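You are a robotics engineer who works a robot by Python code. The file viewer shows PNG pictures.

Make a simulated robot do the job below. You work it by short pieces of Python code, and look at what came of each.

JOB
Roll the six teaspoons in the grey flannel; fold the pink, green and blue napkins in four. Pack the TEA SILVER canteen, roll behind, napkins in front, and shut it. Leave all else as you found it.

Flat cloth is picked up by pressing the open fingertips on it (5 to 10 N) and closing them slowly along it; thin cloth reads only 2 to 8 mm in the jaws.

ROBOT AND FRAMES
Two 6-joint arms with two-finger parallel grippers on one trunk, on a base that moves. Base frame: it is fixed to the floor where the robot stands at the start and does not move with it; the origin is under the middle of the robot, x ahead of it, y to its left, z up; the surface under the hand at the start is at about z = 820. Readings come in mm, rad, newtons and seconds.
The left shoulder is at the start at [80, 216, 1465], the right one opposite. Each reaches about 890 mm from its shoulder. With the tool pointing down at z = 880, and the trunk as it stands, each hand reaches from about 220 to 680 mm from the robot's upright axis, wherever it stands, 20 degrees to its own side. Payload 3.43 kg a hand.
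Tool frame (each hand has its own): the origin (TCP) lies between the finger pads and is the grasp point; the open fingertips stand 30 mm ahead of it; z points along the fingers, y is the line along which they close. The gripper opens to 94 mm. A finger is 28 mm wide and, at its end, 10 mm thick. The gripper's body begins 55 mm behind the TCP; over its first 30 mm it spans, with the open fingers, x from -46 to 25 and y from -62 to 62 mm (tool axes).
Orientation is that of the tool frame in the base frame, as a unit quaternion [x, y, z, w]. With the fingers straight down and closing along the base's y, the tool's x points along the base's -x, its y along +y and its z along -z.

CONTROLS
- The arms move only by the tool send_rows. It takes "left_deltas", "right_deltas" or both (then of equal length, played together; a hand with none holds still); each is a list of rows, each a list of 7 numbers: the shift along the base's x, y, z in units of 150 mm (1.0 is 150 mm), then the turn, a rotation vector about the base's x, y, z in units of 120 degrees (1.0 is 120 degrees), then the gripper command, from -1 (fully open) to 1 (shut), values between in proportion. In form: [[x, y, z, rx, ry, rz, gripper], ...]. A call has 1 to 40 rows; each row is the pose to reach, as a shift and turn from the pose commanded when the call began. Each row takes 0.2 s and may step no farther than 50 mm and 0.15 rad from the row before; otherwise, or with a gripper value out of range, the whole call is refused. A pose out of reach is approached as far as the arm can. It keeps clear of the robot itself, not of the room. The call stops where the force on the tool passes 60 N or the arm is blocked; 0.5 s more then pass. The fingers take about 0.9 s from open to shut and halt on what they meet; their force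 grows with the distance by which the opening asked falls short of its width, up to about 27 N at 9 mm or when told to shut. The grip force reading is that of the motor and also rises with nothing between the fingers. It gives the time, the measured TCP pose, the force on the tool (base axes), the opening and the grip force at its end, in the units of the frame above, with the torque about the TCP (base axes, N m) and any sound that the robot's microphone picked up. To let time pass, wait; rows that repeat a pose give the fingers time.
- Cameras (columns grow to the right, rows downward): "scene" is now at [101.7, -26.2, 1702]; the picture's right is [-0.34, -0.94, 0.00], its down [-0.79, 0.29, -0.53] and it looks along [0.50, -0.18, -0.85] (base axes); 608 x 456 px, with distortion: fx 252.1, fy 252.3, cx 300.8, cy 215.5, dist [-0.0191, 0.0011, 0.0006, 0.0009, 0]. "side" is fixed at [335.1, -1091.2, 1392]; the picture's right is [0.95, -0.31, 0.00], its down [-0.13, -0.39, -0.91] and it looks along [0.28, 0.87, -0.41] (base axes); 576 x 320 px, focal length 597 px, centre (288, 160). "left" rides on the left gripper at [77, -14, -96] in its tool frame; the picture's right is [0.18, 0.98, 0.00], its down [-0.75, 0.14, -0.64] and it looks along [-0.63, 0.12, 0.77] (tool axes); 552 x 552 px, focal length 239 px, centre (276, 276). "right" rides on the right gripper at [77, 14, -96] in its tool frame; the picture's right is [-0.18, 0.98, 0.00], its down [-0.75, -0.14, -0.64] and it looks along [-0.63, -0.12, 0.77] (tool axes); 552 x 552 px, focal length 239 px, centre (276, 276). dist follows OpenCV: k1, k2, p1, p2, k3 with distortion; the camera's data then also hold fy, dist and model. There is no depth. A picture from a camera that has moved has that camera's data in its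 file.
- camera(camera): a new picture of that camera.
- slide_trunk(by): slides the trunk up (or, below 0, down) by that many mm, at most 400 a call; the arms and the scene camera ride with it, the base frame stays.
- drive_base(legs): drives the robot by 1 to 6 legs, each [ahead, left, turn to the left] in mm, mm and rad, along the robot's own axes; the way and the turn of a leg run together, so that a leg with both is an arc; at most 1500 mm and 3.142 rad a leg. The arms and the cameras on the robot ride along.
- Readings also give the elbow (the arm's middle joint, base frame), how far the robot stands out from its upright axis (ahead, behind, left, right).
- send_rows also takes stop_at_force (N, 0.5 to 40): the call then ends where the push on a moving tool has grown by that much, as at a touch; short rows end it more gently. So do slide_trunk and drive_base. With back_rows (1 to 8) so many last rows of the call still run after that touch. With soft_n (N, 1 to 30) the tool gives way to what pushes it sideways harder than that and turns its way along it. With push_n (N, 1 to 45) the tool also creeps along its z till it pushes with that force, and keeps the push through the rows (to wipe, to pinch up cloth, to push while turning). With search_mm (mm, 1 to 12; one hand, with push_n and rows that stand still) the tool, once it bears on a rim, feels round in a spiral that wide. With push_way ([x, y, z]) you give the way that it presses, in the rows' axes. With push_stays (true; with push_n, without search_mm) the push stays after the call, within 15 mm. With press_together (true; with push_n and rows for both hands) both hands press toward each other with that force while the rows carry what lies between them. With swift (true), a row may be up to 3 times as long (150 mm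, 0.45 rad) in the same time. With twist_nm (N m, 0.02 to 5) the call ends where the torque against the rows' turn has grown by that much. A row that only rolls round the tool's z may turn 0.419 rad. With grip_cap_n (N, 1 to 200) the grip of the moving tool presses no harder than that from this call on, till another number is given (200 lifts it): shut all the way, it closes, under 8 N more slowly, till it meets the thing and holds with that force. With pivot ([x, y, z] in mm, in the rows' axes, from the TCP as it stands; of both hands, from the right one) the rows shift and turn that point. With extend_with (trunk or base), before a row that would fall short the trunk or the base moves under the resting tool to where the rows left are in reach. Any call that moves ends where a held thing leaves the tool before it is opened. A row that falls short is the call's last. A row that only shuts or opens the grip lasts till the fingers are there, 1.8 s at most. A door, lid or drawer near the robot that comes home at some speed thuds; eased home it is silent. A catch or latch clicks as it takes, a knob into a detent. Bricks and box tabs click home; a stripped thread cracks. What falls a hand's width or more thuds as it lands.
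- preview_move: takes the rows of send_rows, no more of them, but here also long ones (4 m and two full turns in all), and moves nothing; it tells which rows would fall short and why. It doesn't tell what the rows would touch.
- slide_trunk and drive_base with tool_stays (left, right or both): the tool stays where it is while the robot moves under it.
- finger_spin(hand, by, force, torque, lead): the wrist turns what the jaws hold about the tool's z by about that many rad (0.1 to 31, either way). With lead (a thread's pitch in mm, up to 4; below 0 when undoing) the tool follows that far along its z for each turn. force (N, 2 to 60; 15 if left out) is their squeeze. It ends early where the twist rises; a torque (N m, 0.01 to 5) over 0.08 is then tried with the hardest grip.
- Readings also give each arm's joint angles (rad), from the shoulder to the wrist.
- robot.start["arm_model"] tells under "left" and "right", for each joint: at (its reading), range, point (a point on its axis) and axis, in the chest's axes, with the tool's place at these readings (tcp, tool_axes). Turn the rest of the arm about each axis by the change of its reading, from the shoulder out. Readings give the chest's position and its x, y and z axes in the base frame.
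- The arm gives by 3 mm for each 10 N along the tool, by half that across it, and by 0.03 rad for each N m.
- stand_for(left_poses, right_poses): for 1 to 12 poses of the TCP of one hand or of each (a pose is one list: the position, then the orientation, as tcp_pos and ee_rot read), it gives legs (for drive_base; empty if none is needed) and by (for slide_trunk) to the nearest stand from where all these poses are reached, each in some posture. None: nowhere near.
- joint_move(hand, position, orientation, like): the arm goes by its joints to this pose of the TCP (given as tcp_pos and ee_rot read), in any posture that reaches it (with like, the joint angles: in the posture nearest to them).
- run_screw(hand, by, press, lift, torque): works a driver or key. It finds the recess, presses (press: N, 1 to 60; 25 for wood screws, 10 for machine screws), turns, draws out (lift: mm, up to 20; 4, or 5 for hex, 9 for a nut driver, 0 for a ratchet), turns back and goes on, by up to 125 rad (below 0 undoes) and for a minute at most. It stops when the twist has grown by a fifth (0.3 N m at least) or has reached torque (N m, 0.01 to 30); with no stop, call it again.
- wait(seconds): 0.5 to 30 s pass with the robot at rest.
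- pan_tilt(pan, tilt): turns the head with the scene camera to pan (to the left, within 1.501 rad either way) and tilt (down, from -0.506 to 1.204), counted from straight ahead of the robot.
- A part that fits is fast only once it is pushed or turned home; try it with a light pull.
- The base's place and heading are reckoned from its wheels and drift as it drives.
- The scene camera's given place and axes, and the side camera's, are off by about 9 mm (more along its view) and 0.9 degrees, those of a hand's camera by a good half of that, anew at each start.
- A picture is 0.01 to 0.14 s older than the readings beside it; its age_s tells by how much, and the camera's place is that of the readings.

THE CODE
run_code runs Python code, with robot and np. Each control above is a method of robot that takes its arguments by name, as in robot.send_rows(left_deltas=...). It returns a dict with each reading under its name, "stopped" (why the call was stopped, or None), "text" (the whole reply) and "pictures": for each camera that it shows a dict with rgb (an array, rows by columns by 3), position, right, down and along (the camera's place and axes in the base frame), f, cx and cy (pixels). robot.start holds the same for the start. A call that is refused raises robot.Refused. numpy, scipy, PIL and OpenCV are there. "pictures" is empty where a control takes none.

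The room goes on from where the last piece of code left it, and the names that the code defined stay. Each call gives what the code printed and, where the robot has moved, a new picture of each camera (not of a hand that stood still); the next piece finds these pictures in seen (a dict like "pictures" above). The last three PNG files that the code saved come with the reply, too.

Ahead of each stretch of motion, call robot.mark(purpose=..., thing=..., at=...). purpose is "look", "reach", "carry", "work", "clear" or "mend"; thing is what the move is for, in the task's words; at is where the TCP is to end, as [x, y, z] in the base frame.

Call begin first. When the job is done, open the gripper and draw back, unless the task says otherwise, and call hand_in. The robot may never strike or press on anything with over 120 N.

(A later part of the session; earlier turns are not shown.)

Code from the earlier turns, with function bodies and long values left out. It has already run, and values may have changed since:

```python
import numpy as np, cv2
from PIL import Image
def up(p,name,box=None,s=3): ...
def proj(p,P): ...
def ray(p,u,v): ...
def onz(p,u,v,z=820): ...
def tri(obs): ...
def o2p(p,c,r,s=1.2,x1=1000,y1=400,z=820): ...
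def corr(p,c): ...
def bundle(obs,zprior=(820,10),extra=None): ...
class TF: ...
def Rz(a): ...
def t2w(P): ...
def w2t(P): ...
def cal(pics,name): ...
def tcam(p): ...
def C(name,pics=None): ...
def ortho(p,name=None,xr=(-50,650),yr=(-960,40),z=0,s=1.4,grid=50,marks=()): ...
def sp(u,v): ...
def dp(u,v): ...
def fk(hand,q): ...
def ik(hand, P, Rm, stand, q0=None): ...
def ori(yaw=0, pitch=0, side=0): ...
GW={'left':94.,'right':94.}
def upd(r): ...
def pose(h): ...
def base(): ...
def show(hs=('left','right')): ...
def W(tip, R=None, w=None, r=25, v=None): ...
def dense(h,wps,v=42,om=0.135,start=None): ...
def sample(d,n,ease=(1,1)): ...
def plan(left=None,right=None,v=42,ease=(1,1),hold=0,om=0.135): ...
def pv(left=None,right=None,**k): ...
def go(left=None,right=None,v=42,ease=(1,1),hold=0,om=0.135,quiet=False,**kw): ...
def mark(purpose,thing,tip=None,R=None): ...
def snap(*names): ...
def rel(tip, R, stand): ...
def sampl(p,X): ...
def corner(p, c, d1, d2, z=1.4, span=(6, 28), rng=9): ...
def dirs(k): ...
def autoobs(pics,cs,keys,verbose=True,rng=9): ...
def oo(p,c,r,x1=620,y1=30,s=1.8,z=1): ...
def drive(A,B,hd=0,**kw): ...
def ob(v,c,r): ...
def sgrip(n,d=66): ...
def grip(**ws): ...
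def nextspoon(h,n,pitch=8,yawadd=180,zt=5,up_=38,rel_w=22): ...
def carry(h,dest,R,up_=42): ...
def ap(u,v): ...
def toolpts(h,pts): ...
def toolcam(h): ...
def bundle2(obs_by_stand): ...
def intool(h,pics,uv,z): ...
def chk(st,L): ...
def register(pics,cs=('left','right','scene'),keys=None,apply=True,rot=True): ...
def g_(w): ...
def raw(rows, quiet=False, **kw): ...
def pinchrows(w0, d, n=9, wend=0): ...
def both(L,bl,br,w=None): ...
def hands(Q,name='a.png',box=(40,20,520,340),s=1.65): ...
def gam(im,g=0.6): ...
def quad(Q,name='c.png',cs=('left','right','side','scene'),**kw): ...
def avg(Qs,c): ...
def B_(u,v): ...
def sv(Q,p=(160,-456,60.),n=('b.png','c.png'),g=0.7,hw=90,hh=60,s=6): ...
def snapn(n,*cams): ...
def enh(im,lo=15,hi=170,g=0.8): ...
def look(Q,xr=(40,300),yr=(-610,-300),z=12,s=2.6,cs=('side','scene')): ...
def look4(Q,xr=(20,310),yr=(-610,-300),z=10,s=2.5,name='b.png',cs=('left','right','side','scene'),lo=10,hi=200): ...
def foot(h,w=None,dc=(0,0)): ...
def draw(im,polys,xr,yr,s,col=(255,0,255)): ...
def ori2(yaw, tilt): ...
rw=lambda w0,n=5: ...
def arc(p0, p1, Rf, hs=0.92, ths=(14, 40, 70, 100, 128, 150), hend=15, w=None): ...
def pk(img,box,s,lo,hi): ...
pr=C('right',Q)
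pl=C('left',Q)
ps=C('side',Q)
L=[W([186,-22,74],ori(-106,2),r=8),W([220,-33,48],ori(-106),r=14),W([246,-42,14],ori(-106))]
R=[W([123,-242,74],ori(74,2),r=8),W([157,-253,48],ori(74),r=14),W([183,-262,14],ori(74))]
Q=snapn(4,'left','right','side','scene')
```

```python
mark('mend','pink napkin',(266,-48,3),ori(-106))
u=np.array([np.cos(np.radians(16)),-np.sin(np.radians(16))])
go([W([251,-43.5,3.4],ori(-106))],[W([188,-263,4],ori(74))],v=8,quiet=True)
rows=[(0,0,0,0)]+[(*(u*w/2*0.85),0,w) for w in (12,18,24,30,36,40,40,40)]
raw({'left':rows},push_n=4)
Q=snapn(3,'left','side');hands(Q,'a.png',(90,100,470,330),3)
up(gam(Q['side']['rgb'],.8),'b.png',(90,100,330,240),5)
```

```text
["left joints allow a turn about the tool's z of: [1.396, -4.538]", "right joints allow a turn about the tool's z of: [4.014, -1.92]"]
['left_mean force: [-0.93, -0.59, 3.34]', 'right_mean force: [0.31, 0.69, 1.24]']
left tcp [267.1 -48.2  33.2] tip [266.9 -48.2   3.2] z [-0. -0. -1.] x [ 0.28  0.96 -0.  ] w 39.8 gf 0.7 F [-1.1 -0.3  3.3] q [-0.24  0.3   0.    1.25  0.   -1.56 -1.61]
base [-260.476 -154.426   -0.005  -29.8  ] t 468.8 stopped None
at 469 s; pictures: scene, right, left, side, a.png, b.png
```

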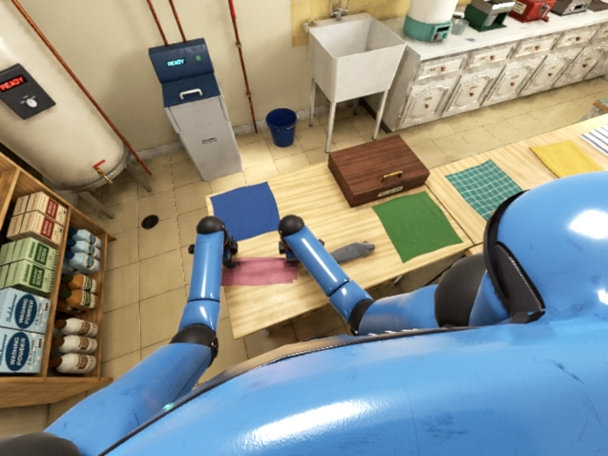

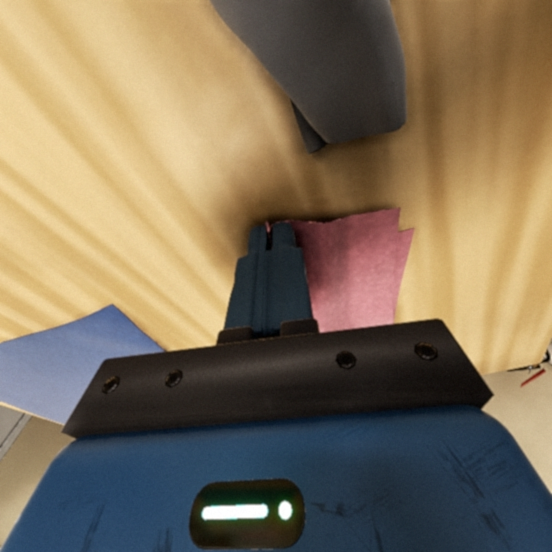

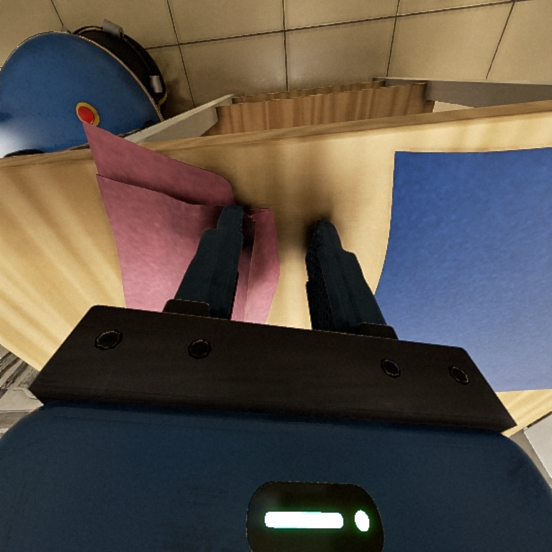

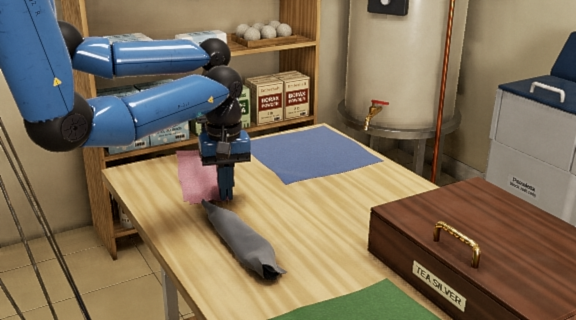

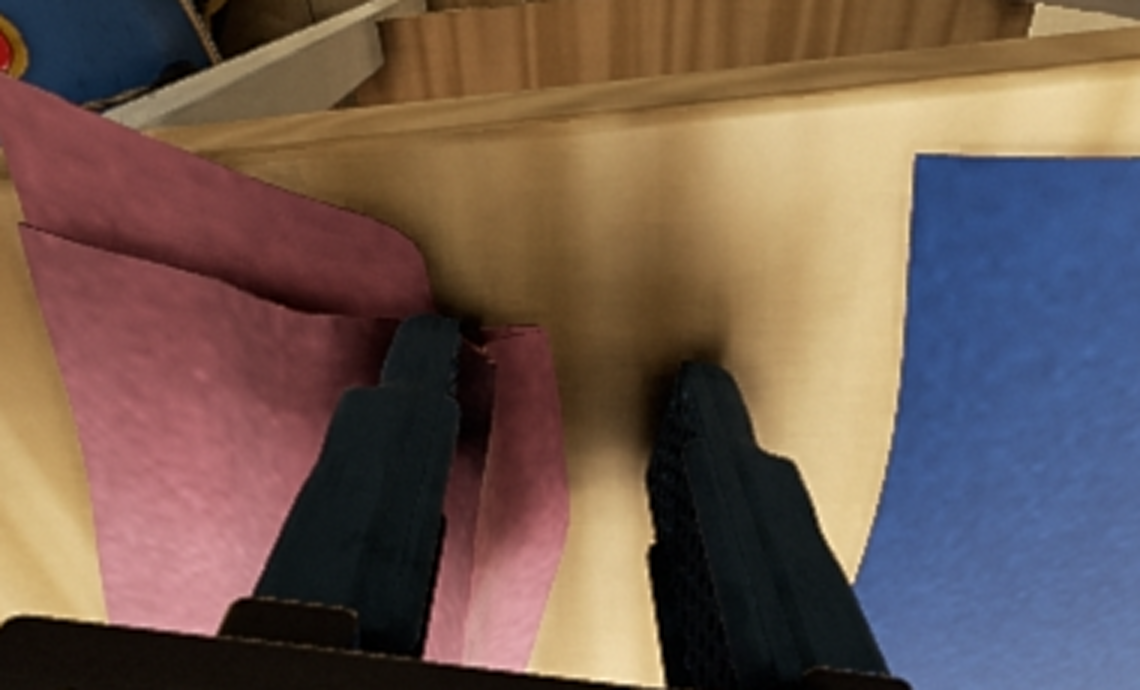

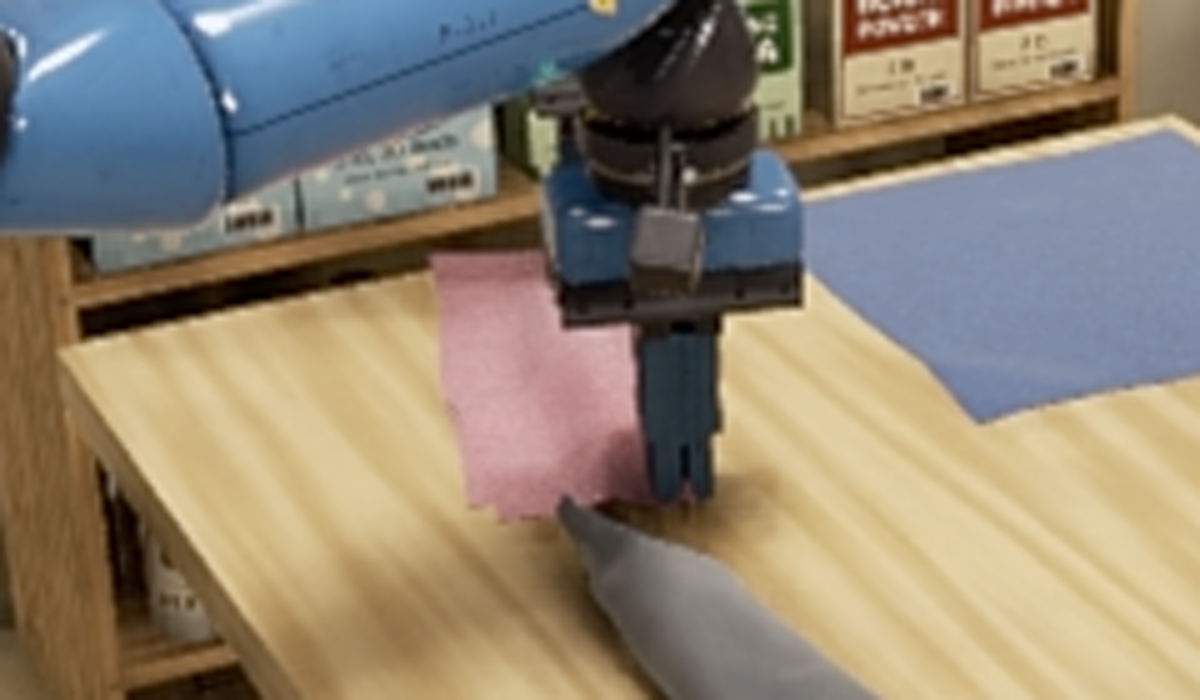

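```python
mark('mend','pink napkin',(250,-281,12),ori(74))
go(None,[W([198,-266,14],ori(74),r=6),W([250,-280,12],ori(74))],v=14,quiet=True)
grip(right=14)
L=[W([267,-48,34],ori(-106),r=12),W([215,-20,42],ori(-106),42)]
R=[W([252,-281,45],ori(74),20,r=14),W([135,-215,42],ori(-6),42)]
go(L,R,v=30)
Q=snapn(4,'left','right','side','scene');hands(Q,'a.png',(60,60,500,330),1.8)
look4(Q,(60,330),(-320,30),2,2.2,'c.png',lo=20,hi=240)
```

```text
["right joints allow a turn about the tool's z of: [4.014, -1.92]"]
['left_mean force: [-0.04, -1.8, 3.11]', 'right_mean force: [1.09, 2.22, 0.73]']
right tcp [ 250.  -279.8   41.4] tip [ 249.9 -279.9   11.4] z [-0. -0. -1.] x [-0.28 -0.96  0.  ] w 14.0 gf 0.0 F [1.6 1.  0.5] q [-0.21  0.24  0.    1.37  0.   -1.61 -1.09]
base [-260.378 -154.447   -0.007  -29.8  ] t 471.9 stopped None
["left joints allow a turn about the tool's z of: [1.222, -4.538]", "right joints allow a turn about the tool's z of: [2.443, -3.491]"]
left tcp [214.6 -19.6  70.1] tip [214.7 -19.5  40.1] z [ 0.  0. -1.] x [0.27 0.96 0.  ] w 42.6 gf 0.0 F [ 0.5 -0.1  0.1] q [-0.2   0.13  0.    1.61 -0.   -1.73 -1.64]
right tcp [ 135.2 -214.5   72.2] tip [ 135.  -214.7   42.2] z [-0.   -0.01 -1.  ] x [-0.99  0.11  0.  ] w 41.1 gf 0.1 F [1.4 0.5 1.5] q [-0.46 -0.01  0.    1.77 -0.   -1.77  0.56]
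base [-260.378 -154.447   -0.007  -29.8  ] t 475.1 stopped None
at 475 s; pictures: scene, right, left, side, a.png, c.png
```

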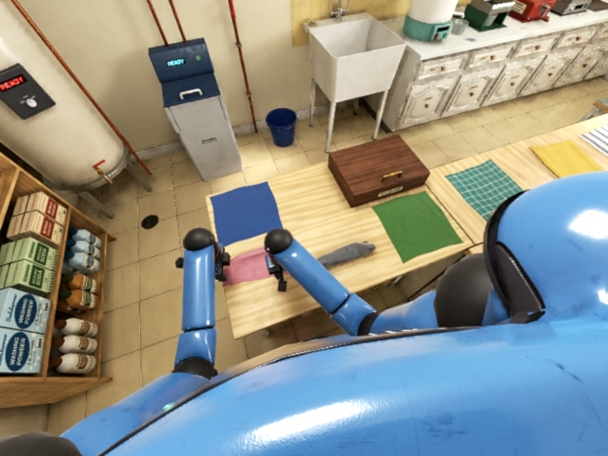

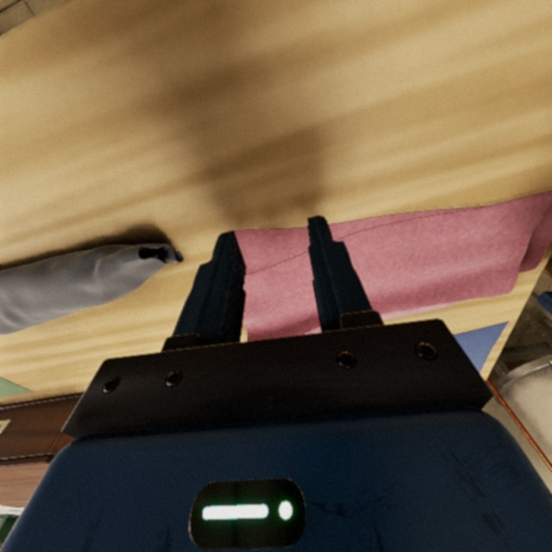

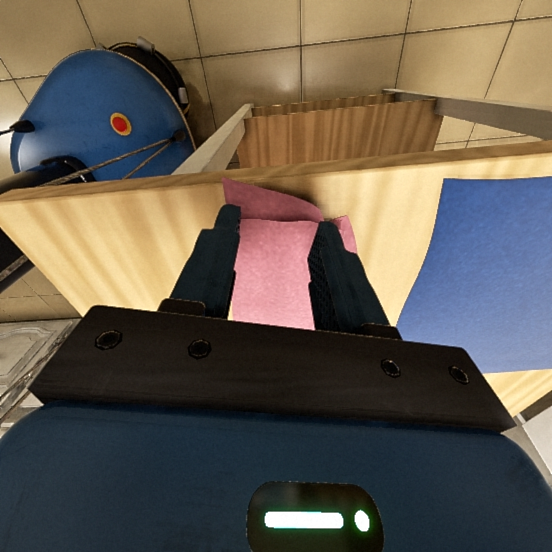

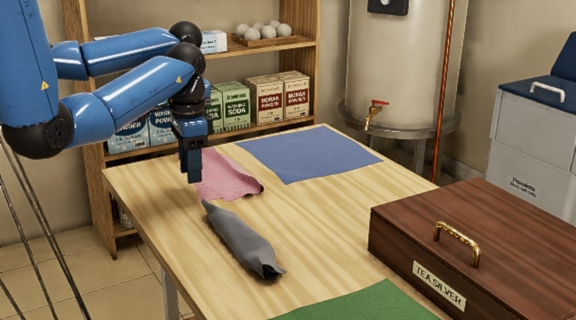

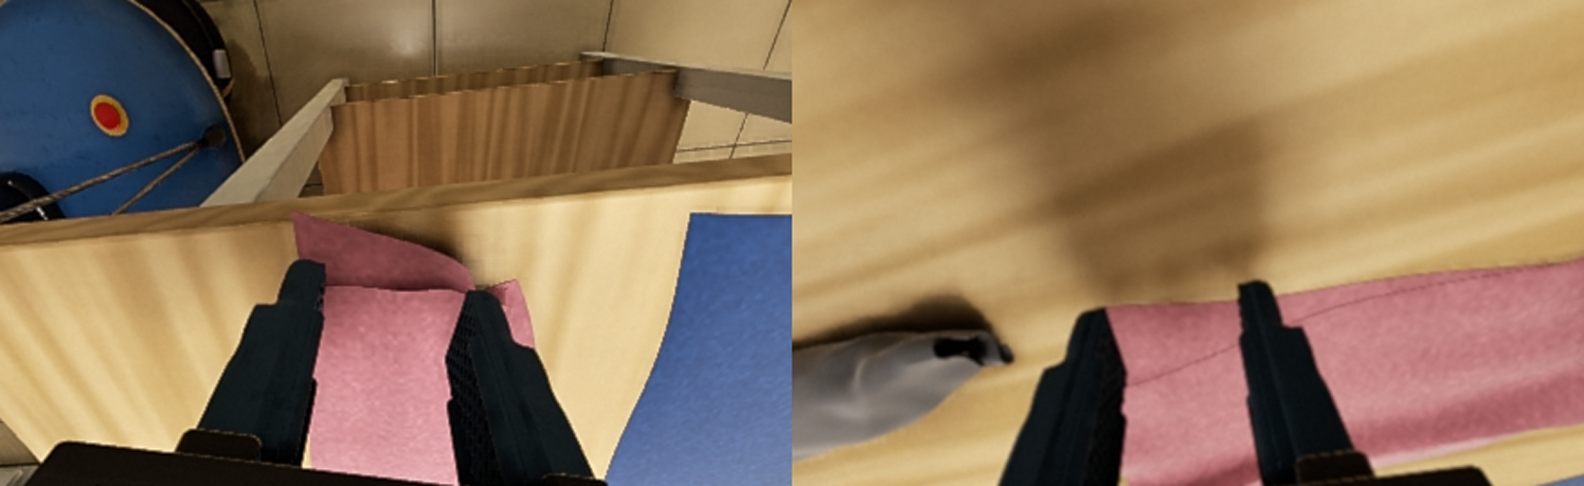

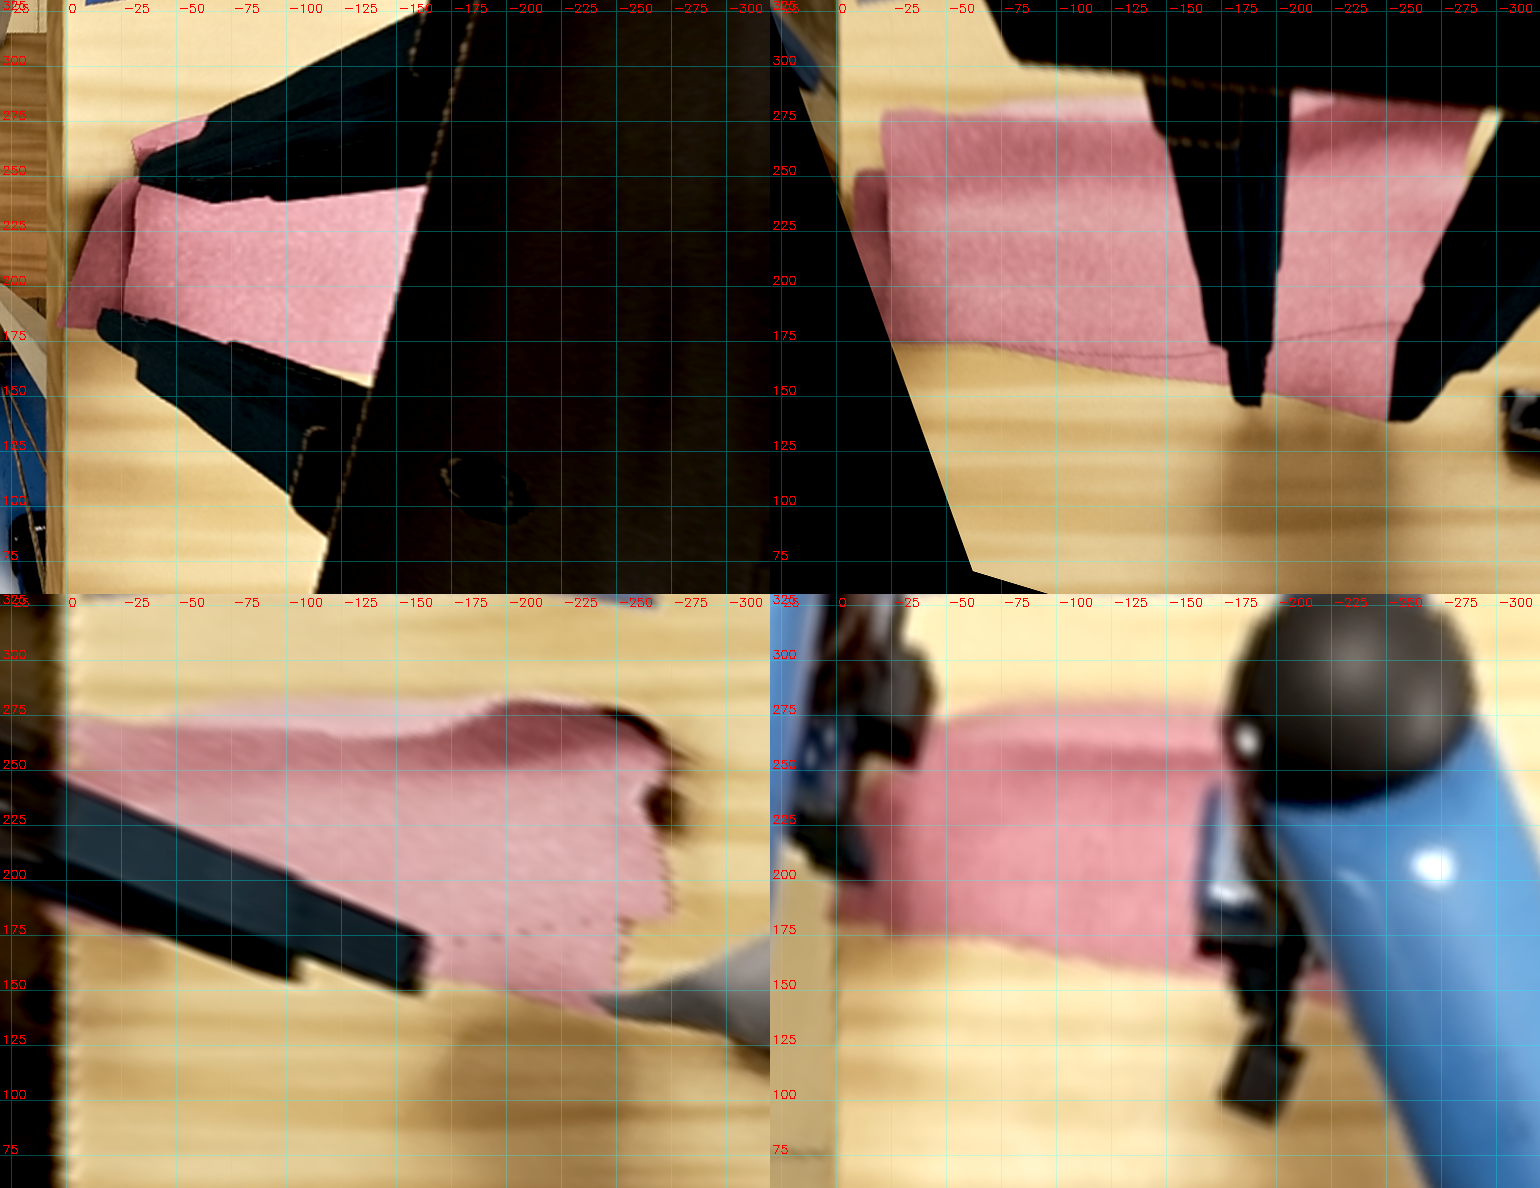

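```python
def fp(c,yaw,w):
    R=ori(yaw);return [[np.array(c[:2])+R[:2,0]*a+R[:2,1]*sg*(w/2+b) for a,b in((-14,0),(14,0),(14,10),(-14,10))] for sg in(-1,1)]
a=draw(np.ascontiguousarray(enh(ortho(C('left',Q),None,(160,280),(-70,30),1.5,7,10),20,220)),fp((209,-5),-109,42),(160,280),(-70,30),7,(0,255,0))
b=draw(np.ascontiguousarray(enh(ortho(C('right',Q),None,(110,230),(-280,-170),1.5,7,10),20,220)),fp((146,-224),-14,42),(110,230),(-280,-170),7,(0,255,0))
Image.fromarray(np.hstack([a,b])).save('a.png')
```

```text
at 475 s; pictures: a.png
```

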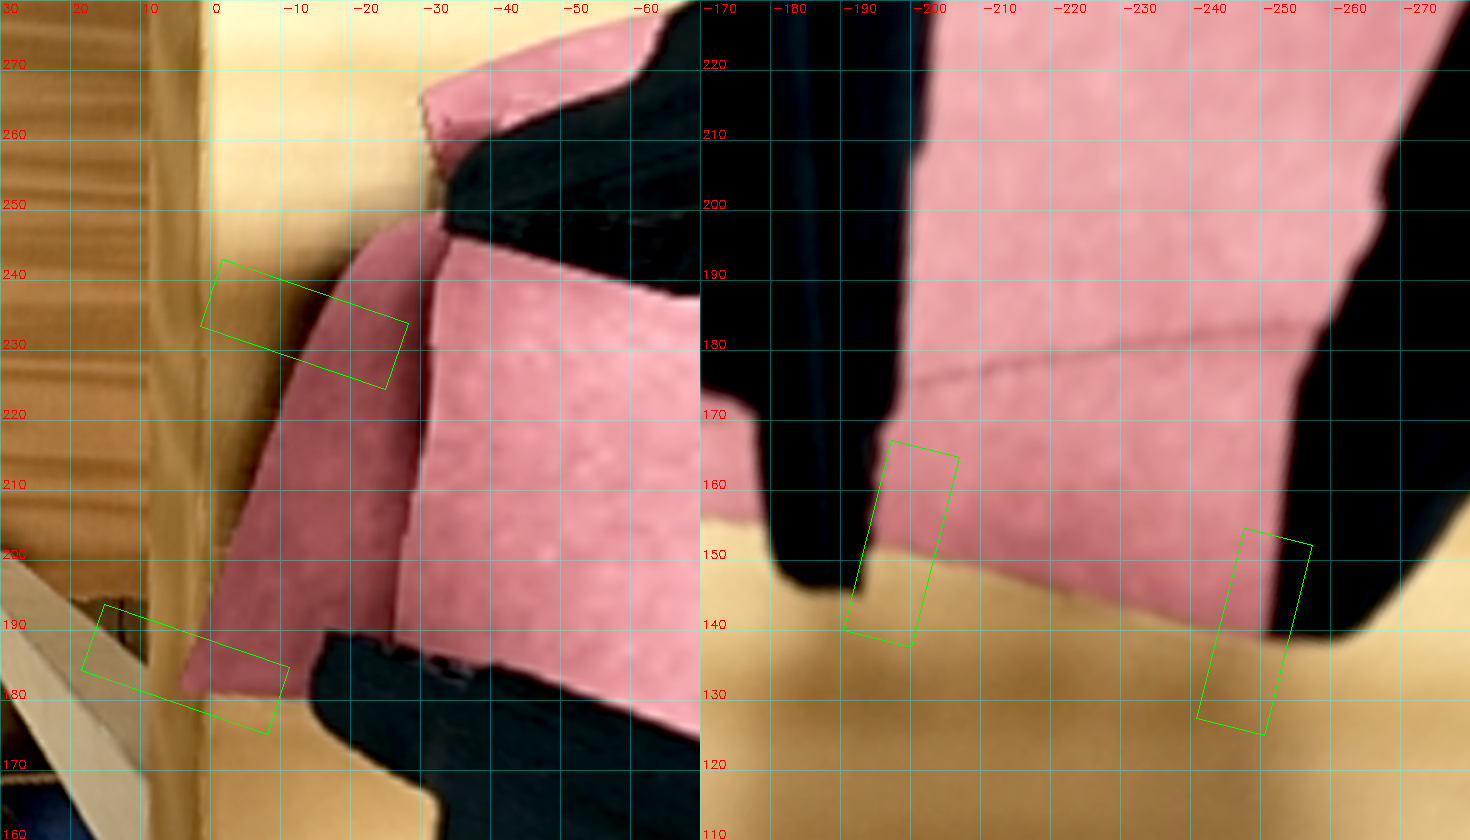

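```python
mark('mend','pink napkin',(210,-6,2),ori(-106))
go([W([210,-6.3,20],ori(-106),r=6),W([210,-6.3,2.8],ori(-106),v=12)],[W([148,-222.5,20],ori(-14),r=6),W([148,-222.5,2.8],ori(-14),v=12)],v=16,quiet=True)
raw({'left':rw(GW['left']),'right':rw(GW['right'])},push_n=8)
Q=snapn(3,'left','right','side');hands(Q,'a.png',(140,120,420,330),2.8)
up(Q['side']['rgb'],'b.png',(90,100,330,240),5)
```

```text
["left joints allow a turn about the tool's z of: [1.222, -4.538]", "right joints allow a turn about the tool's z of: [2.269, -3.665]"]
['left_mean force: [-0.18, -3.91, 7.76]', 'right_mean force: [0.26, 3.66, 7.73]']
left tcp [210.1  -7.6  31.7] tip [210.1  -7.8   1.7] z [ 0.   -0.01 -1.  ] x [ 0.28  0.96 -0.01] w 2.1 gf 12.1 F [-0.3 -4.6  7.3] q [-0.17  0.11  0.    1.5   0.01 -1.61 -1.67]
right tcp [ 149.2 -219.8   32.1] tip [ 149.5 -219.5    2.1] z [ 0.01  0.01 -1.  ] x [-0.97  0.24 -0.01] w 2.1 gf 14.4 F [0.2 5.1 9.4] q [-0.42  0.01  0.    1.62  0.   -1.62  0.66]
base [-260.378 -154.447   -0.007  -29.7  ] t 488.5 stopped None
at 489 s; pictures: scene, right, left, side, a.png, b.png
```

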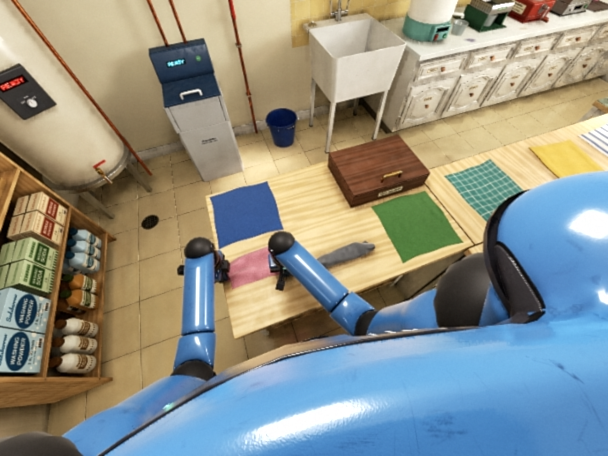

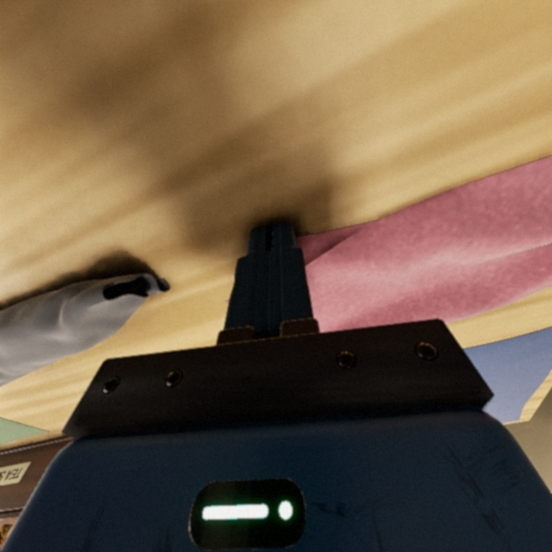

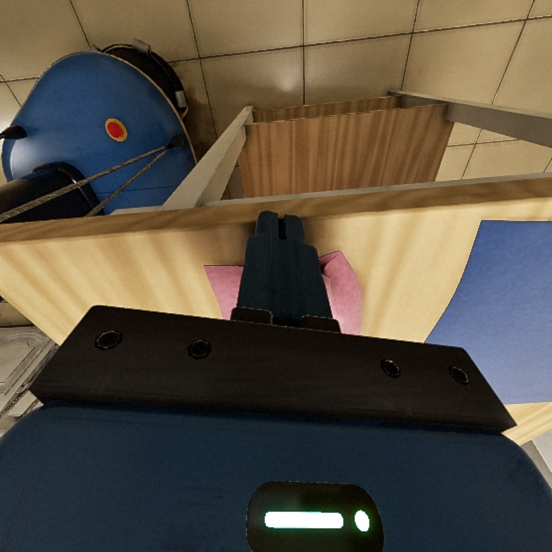

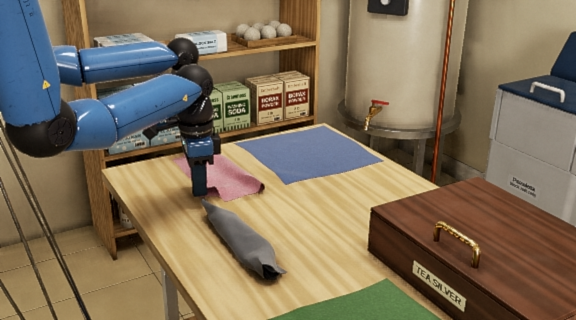

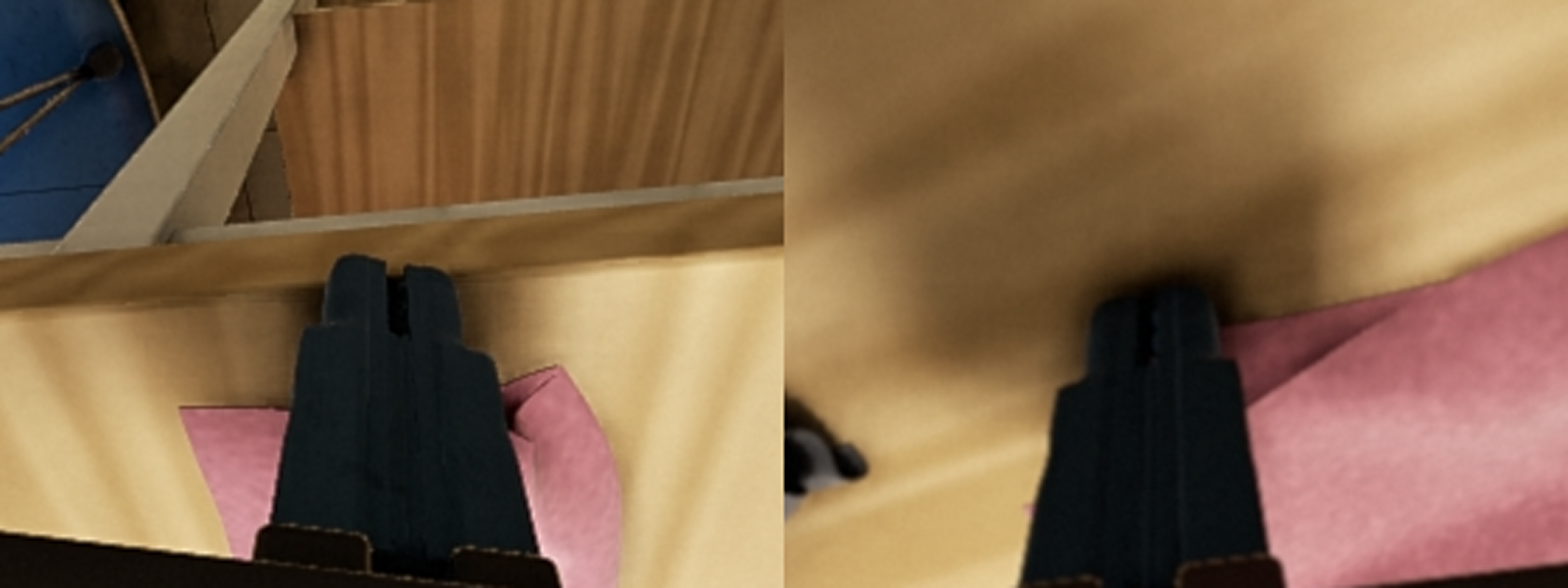

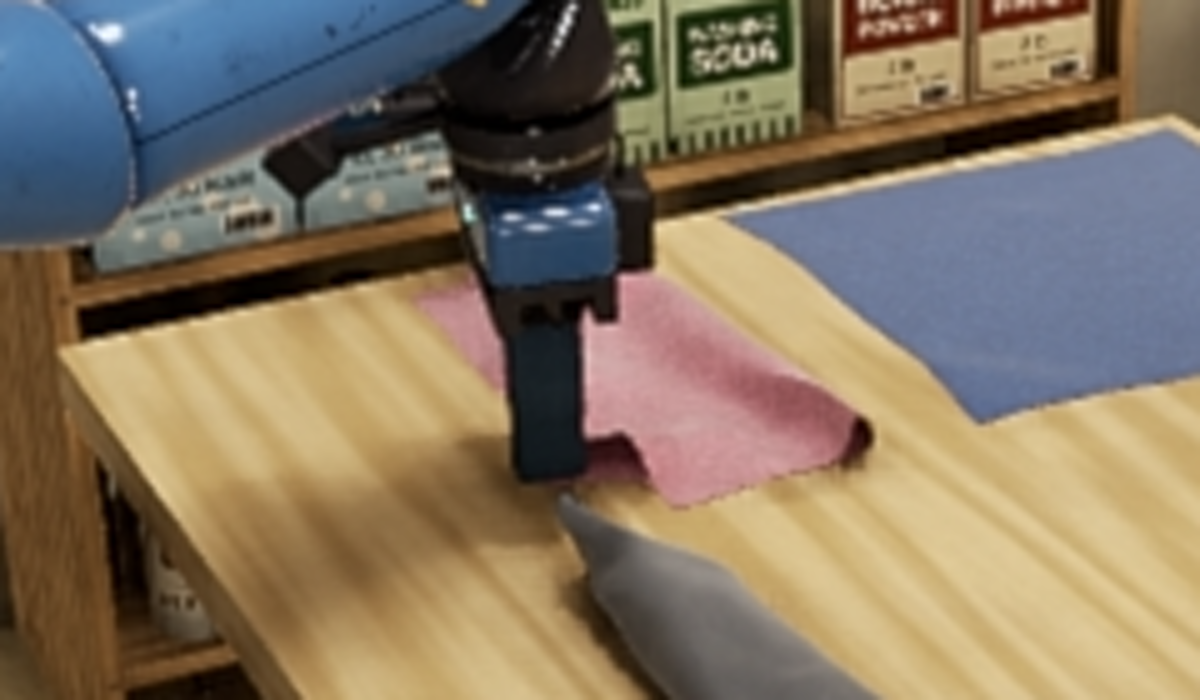

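```python
mark('mend','pink napkin',(275,-22,232),ori(-90,20))
L=[W([200,-16,30],ori(-102,2),r=15,v=20),W([190,-22,140],ori(-90,18),r=40),W([215,-22,228],ori(-90,28),r=30),W([285,-22,228],ori(-90,20))]
R=[W([152,-218,34],ori(-10,2),r=15,v=20),W([178,-222,170],ori(0,22),r=40),W([212,-224,268],ori(0,34),r=30),W([285,-224,268],ori(0,24))]
r=pv(L,R,v=36)
if 'every row' in r['text']:
    go(L,R,v=36)
    Q=snapn(3,'left','right','side','scene')
    up(gam(Q['side']['rgb'],.8),'b.png',(90,0,400,240),4)
    up(Q['scene']['rgb'],'c.png',(170,170,350,340),5)
```

```text
12 rows: every row is in reach
["left joints allow a turn about the tool's z of: [1.571, -4.363]", "right joints allow a turn about the tool's z of: [2.618, -3.142]"]
left tcp [274.5 -20.3 252.2] tip [284.6 -20.2 223.9] z [ 0.34  0.01 -0.94] x [-0.  1.  0.] w 2.1 gf 12.6 F [-0.9 -0.6 -0.1] q [-0.21  0.25  0.    2.01 -0.08 -1.92 -1.39]
right tcp [ 271.9 -227.2  291.1] tip [ 283.8 -227.5  263.6] z [ 0.4  -0.01 -0.92] x [-0.92  0.   -0.4 ] w 2.1 gf 13.2 F [ 0.8 -0.7  0.6] q [-0.37  0.31  0.    2.04 -0.17 -1.97  0.28]
base [-263.243 -152.087   -0.002  -29.8  ] t 491.5 stopped None
at 495 s; pictures: scene, right, left, side, b.png, c.png
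```

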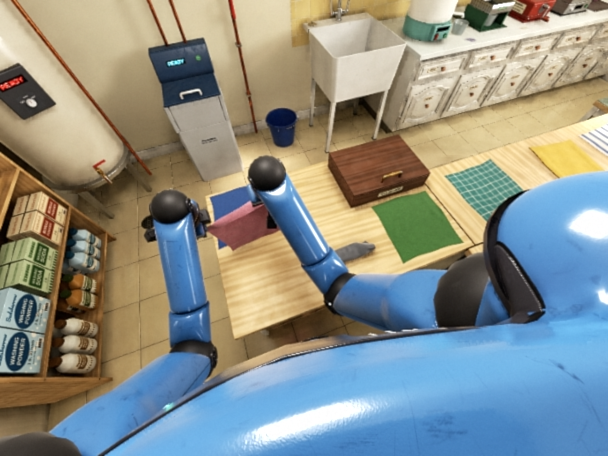

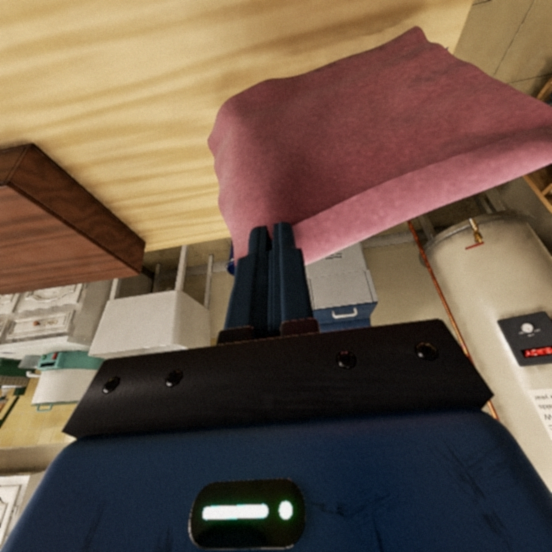

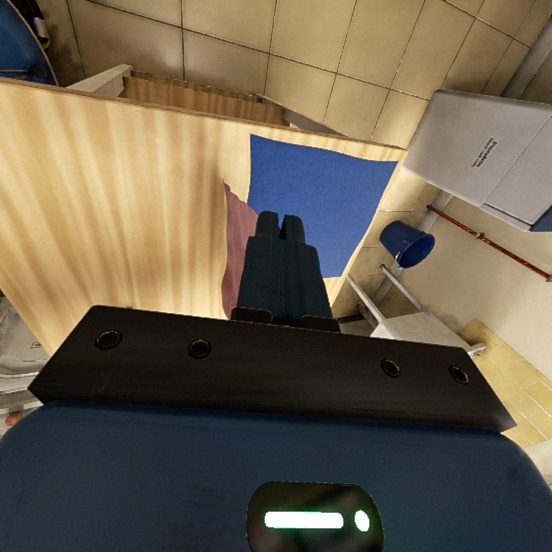

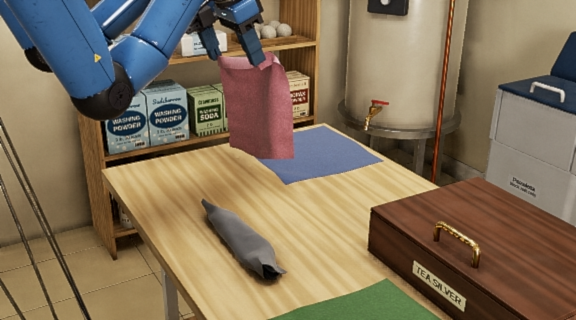

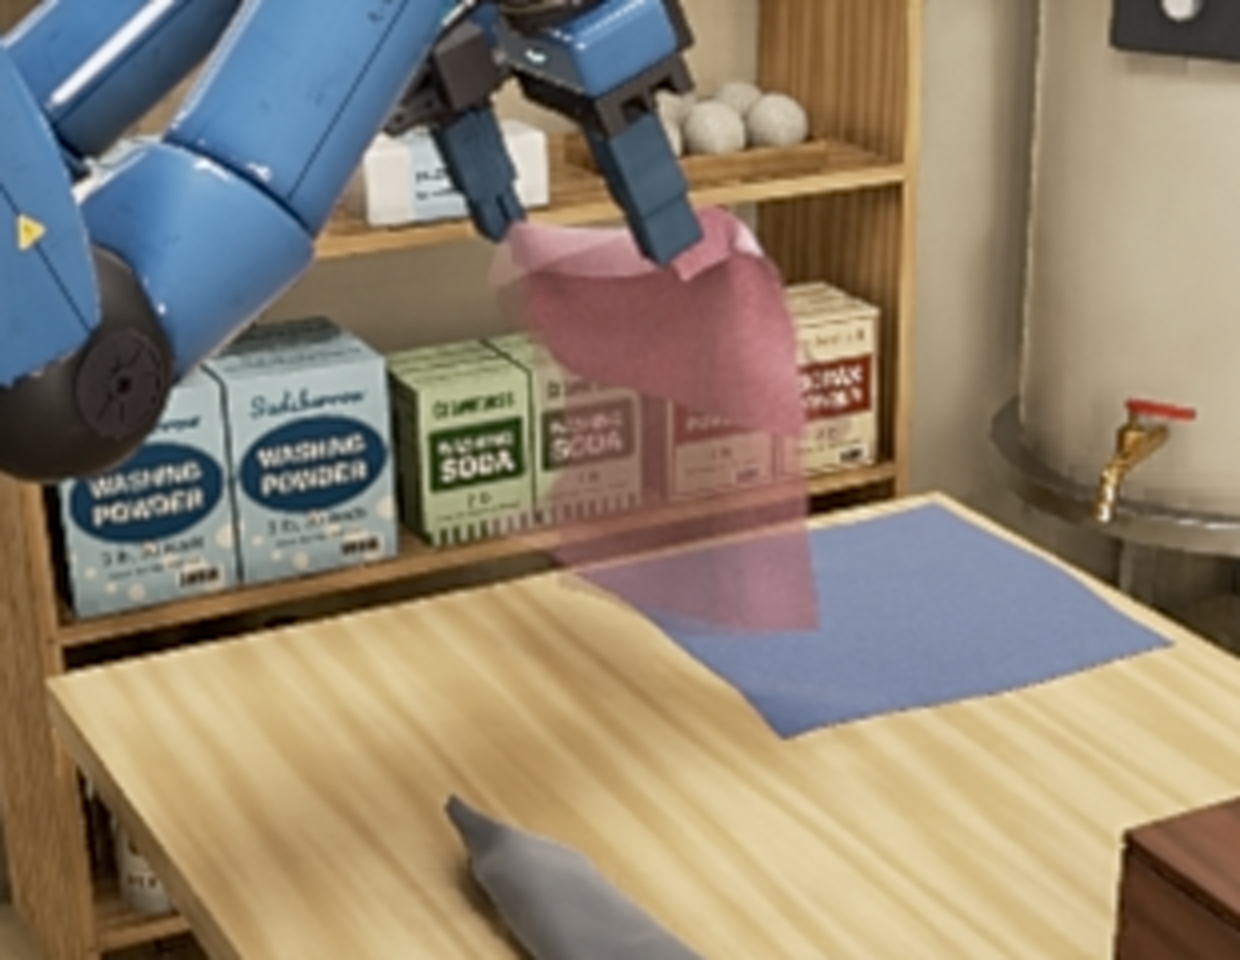

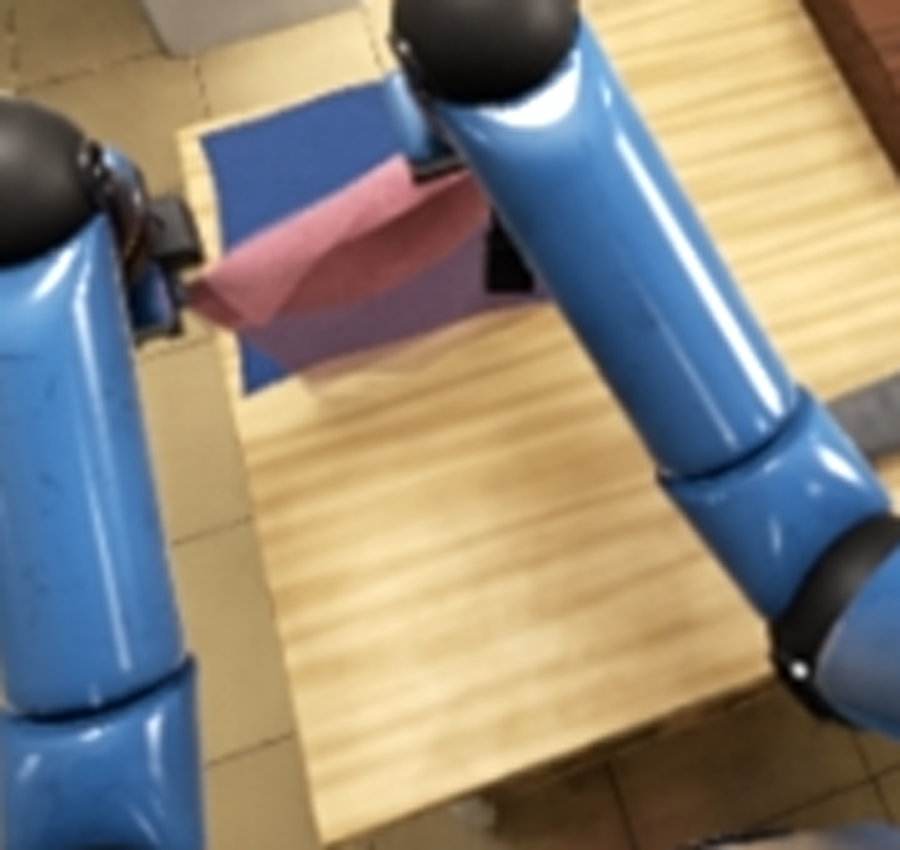

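```python
Q=snapn(3,'left','right','side','scene')
up(gam(Q['side']['rgb'],.8),'b.png',(170,20,370,200),5)
up(Q['scene']['rgb'],'c.png',(190,180,310,280),8)
hands(Q,'a.png',(100,0,552,330),1.7)
```

```text
at 497 s; pictures: b.png, c.png, a.png
```

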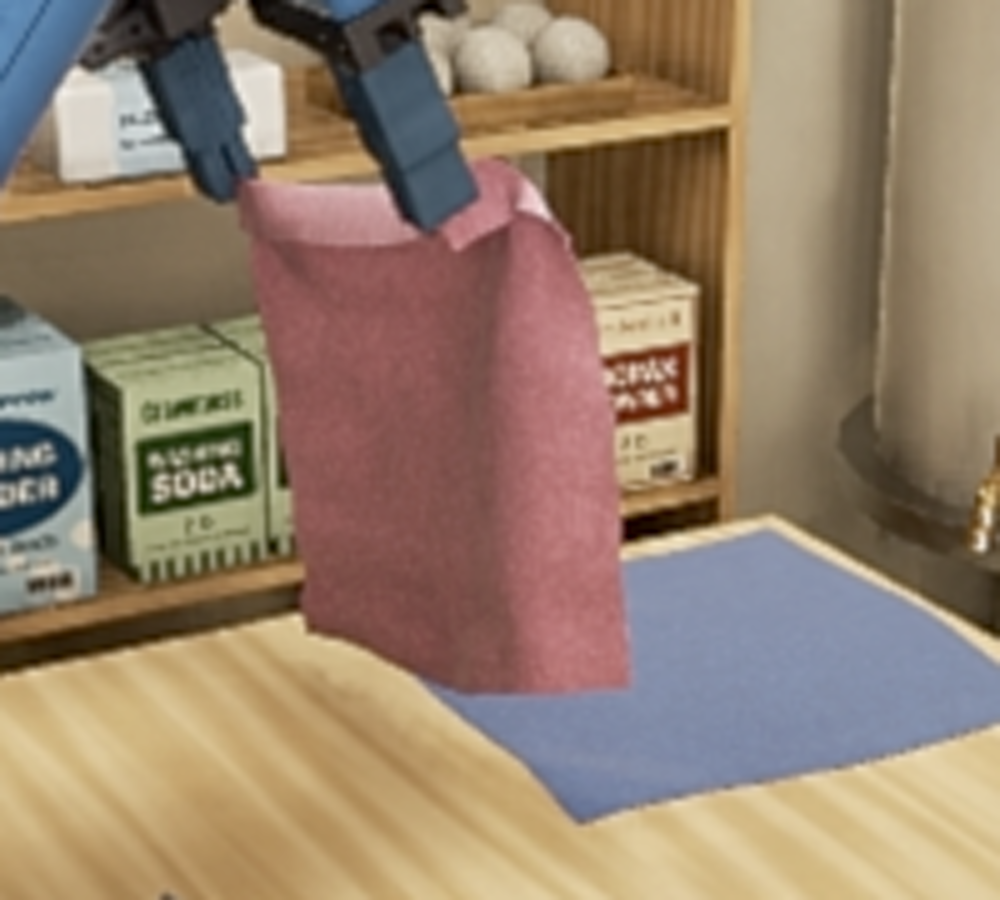

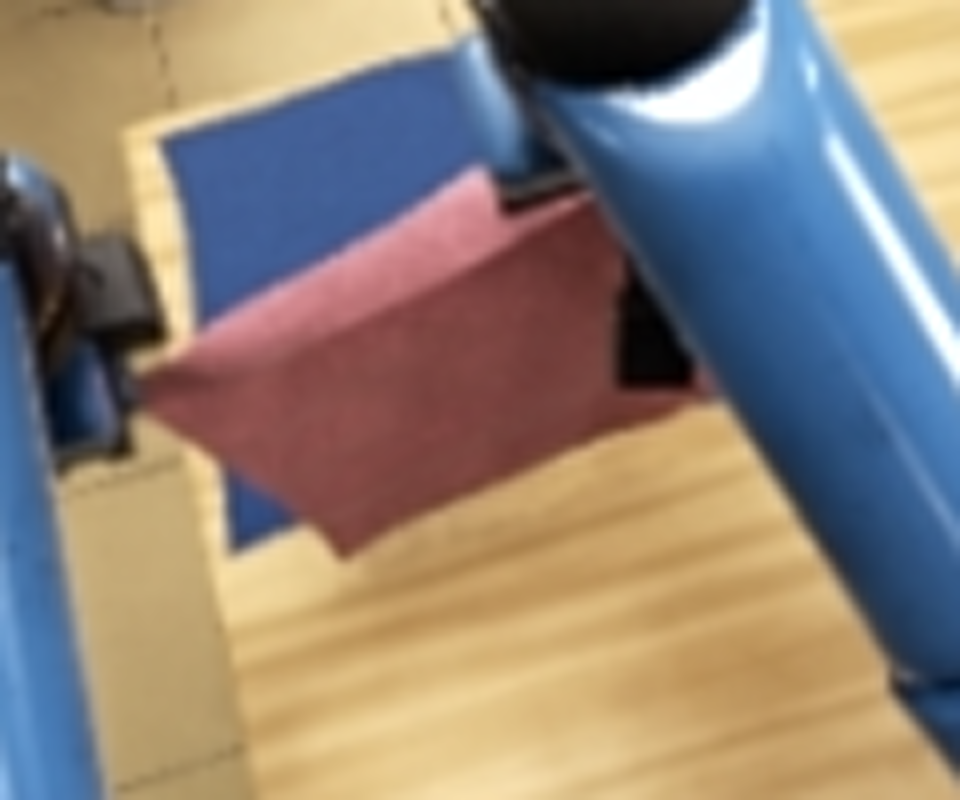

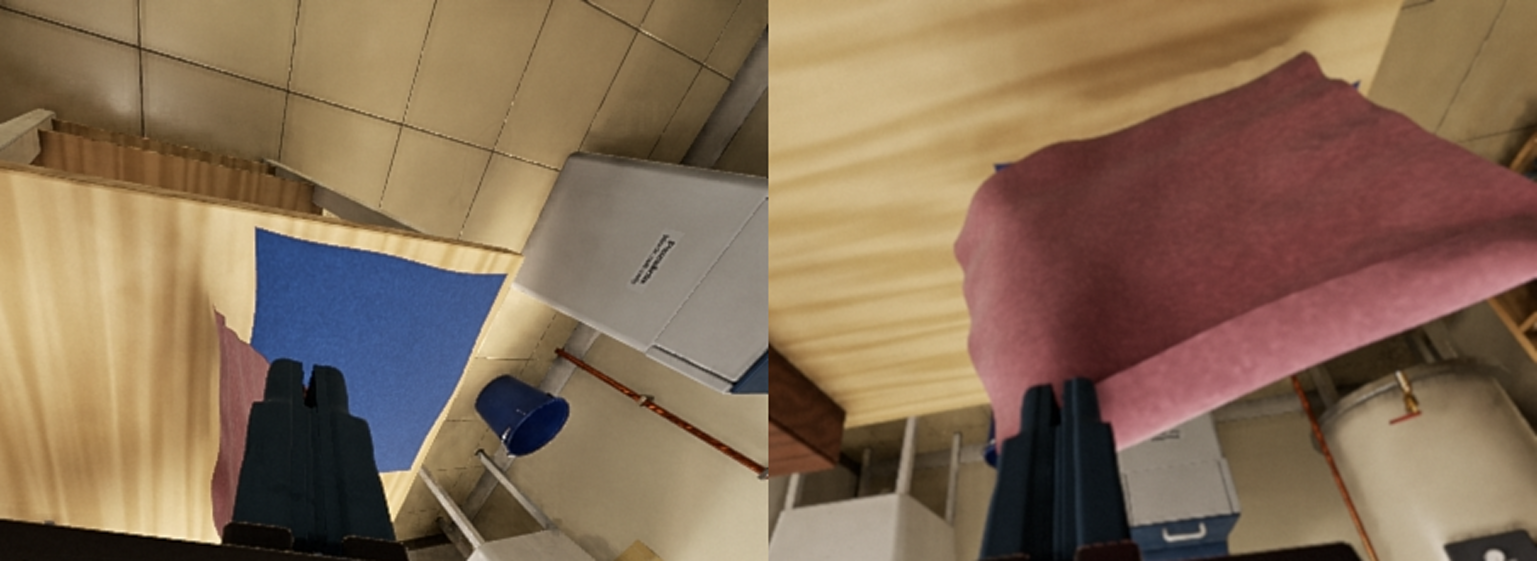

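```python
pr=C('right',Q);pl=C('left',Q);ps=C('side',Q);pc=C('scene',Q)
print('low L',tri([(ps,170+305/5,20+630/5),(pc,190+345/8,180+560/8),(pl,100+215/1.7,305/1.7)]))
print('low R',tri([(ps,170+632/5,20+688/5),(pr,100+(953-768)/1.7,248/1.7)]))
print('top R',tri([(ps,170+500/5,20+158/5),(pc,190+480/8,180+168/8)]))
```

```text
low L (array([295.759, -62.471,  21.979]), [array([0.5, 0. ]), array([-0.3,  0.3]), array([-0.5,  0.7])])
low R (array([ 329.65 , -301.941,   79.092]), [array([ 0.6, -0.4]), array([-0.2, -1.4])])
top R (array([ 322.648, -180.234,  262.537]), [array([-5.3,  4.1]), array([-0.2, -4.6])])
at 497 s; pictures: none, as the robot has not moved
```

```python
mark('mend','pink napkin',(80,-24,7),ori(-90))
L=[W([290,-22,206],ori(-90,16),r=8,v=12),W([180,-23,105],ori(-90,8),r=30),W([100,-24,28],ori(-90,0),r=10),W([76,-24,7],ori(-90))]
R=[W([260,-227,208],ori(0,16),r=8,v=18),W([142,-228,107],ori(0,8),r=30),W([60,-228,28],ori(0,0),r=10),W([36,-228,7],ori(0))]
r=pv(L[:1],R[:1]);r=pv(L,R,v=24)
if 'every row' in r['text']:
    go(L[:1],R[:1],quiet=True)
    go(L[1:],R[1:],v=24)
    Q=snapn(3,'left','right','side','scene')
    up(gam(Q['side']['rgb'],.8),'b.png',(90,100,330,240),5)
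    look4(Q,(0,330),(-330,30),2,2.1,'c.png',lo=20,hi=240)
```

```text
5 rows: every row is in reach
17 rows: every row is in reach
["left joints allow a turn about the tool's z of: [1.571, -4.363]", "right joints allow a turn about the tool's z of: [2.618, -3.316]"]
["left joints allow a turn about the tool's z of: [1.745, -4.189]", "right joints allow a turn about the tool's z of: [2.443, -3.491]"]
left tcp [ 75.7 -24.1  37.1] tip [ 75.7 -24.3   7.1] z [-0. -0. -1.] x [ 0.  1. -0.] w 2.1 gf 12.4 F [-0.3 -0.9  0. ] q [-0.32 -0.24  0.    1.89  0.   -1.65 -1.24]
right tcp [  35.4 -228.3   37. ] tip [  35.5 -228.2    7. ] z [ 0.    0.01 -1.  ] x [-1. -0. -0.] w 2.1 gf 12.9 F [ 0.8 -0.1  0. ] q [-0.58 -0.28  0.    1.92  0.   -1.64  0.57]
base [-263.145 -152.108   -0.002  -29.8  ] t 502.5 stopped None
at 503 s; pictures: scene, right, left, side, b.png, c.png
```

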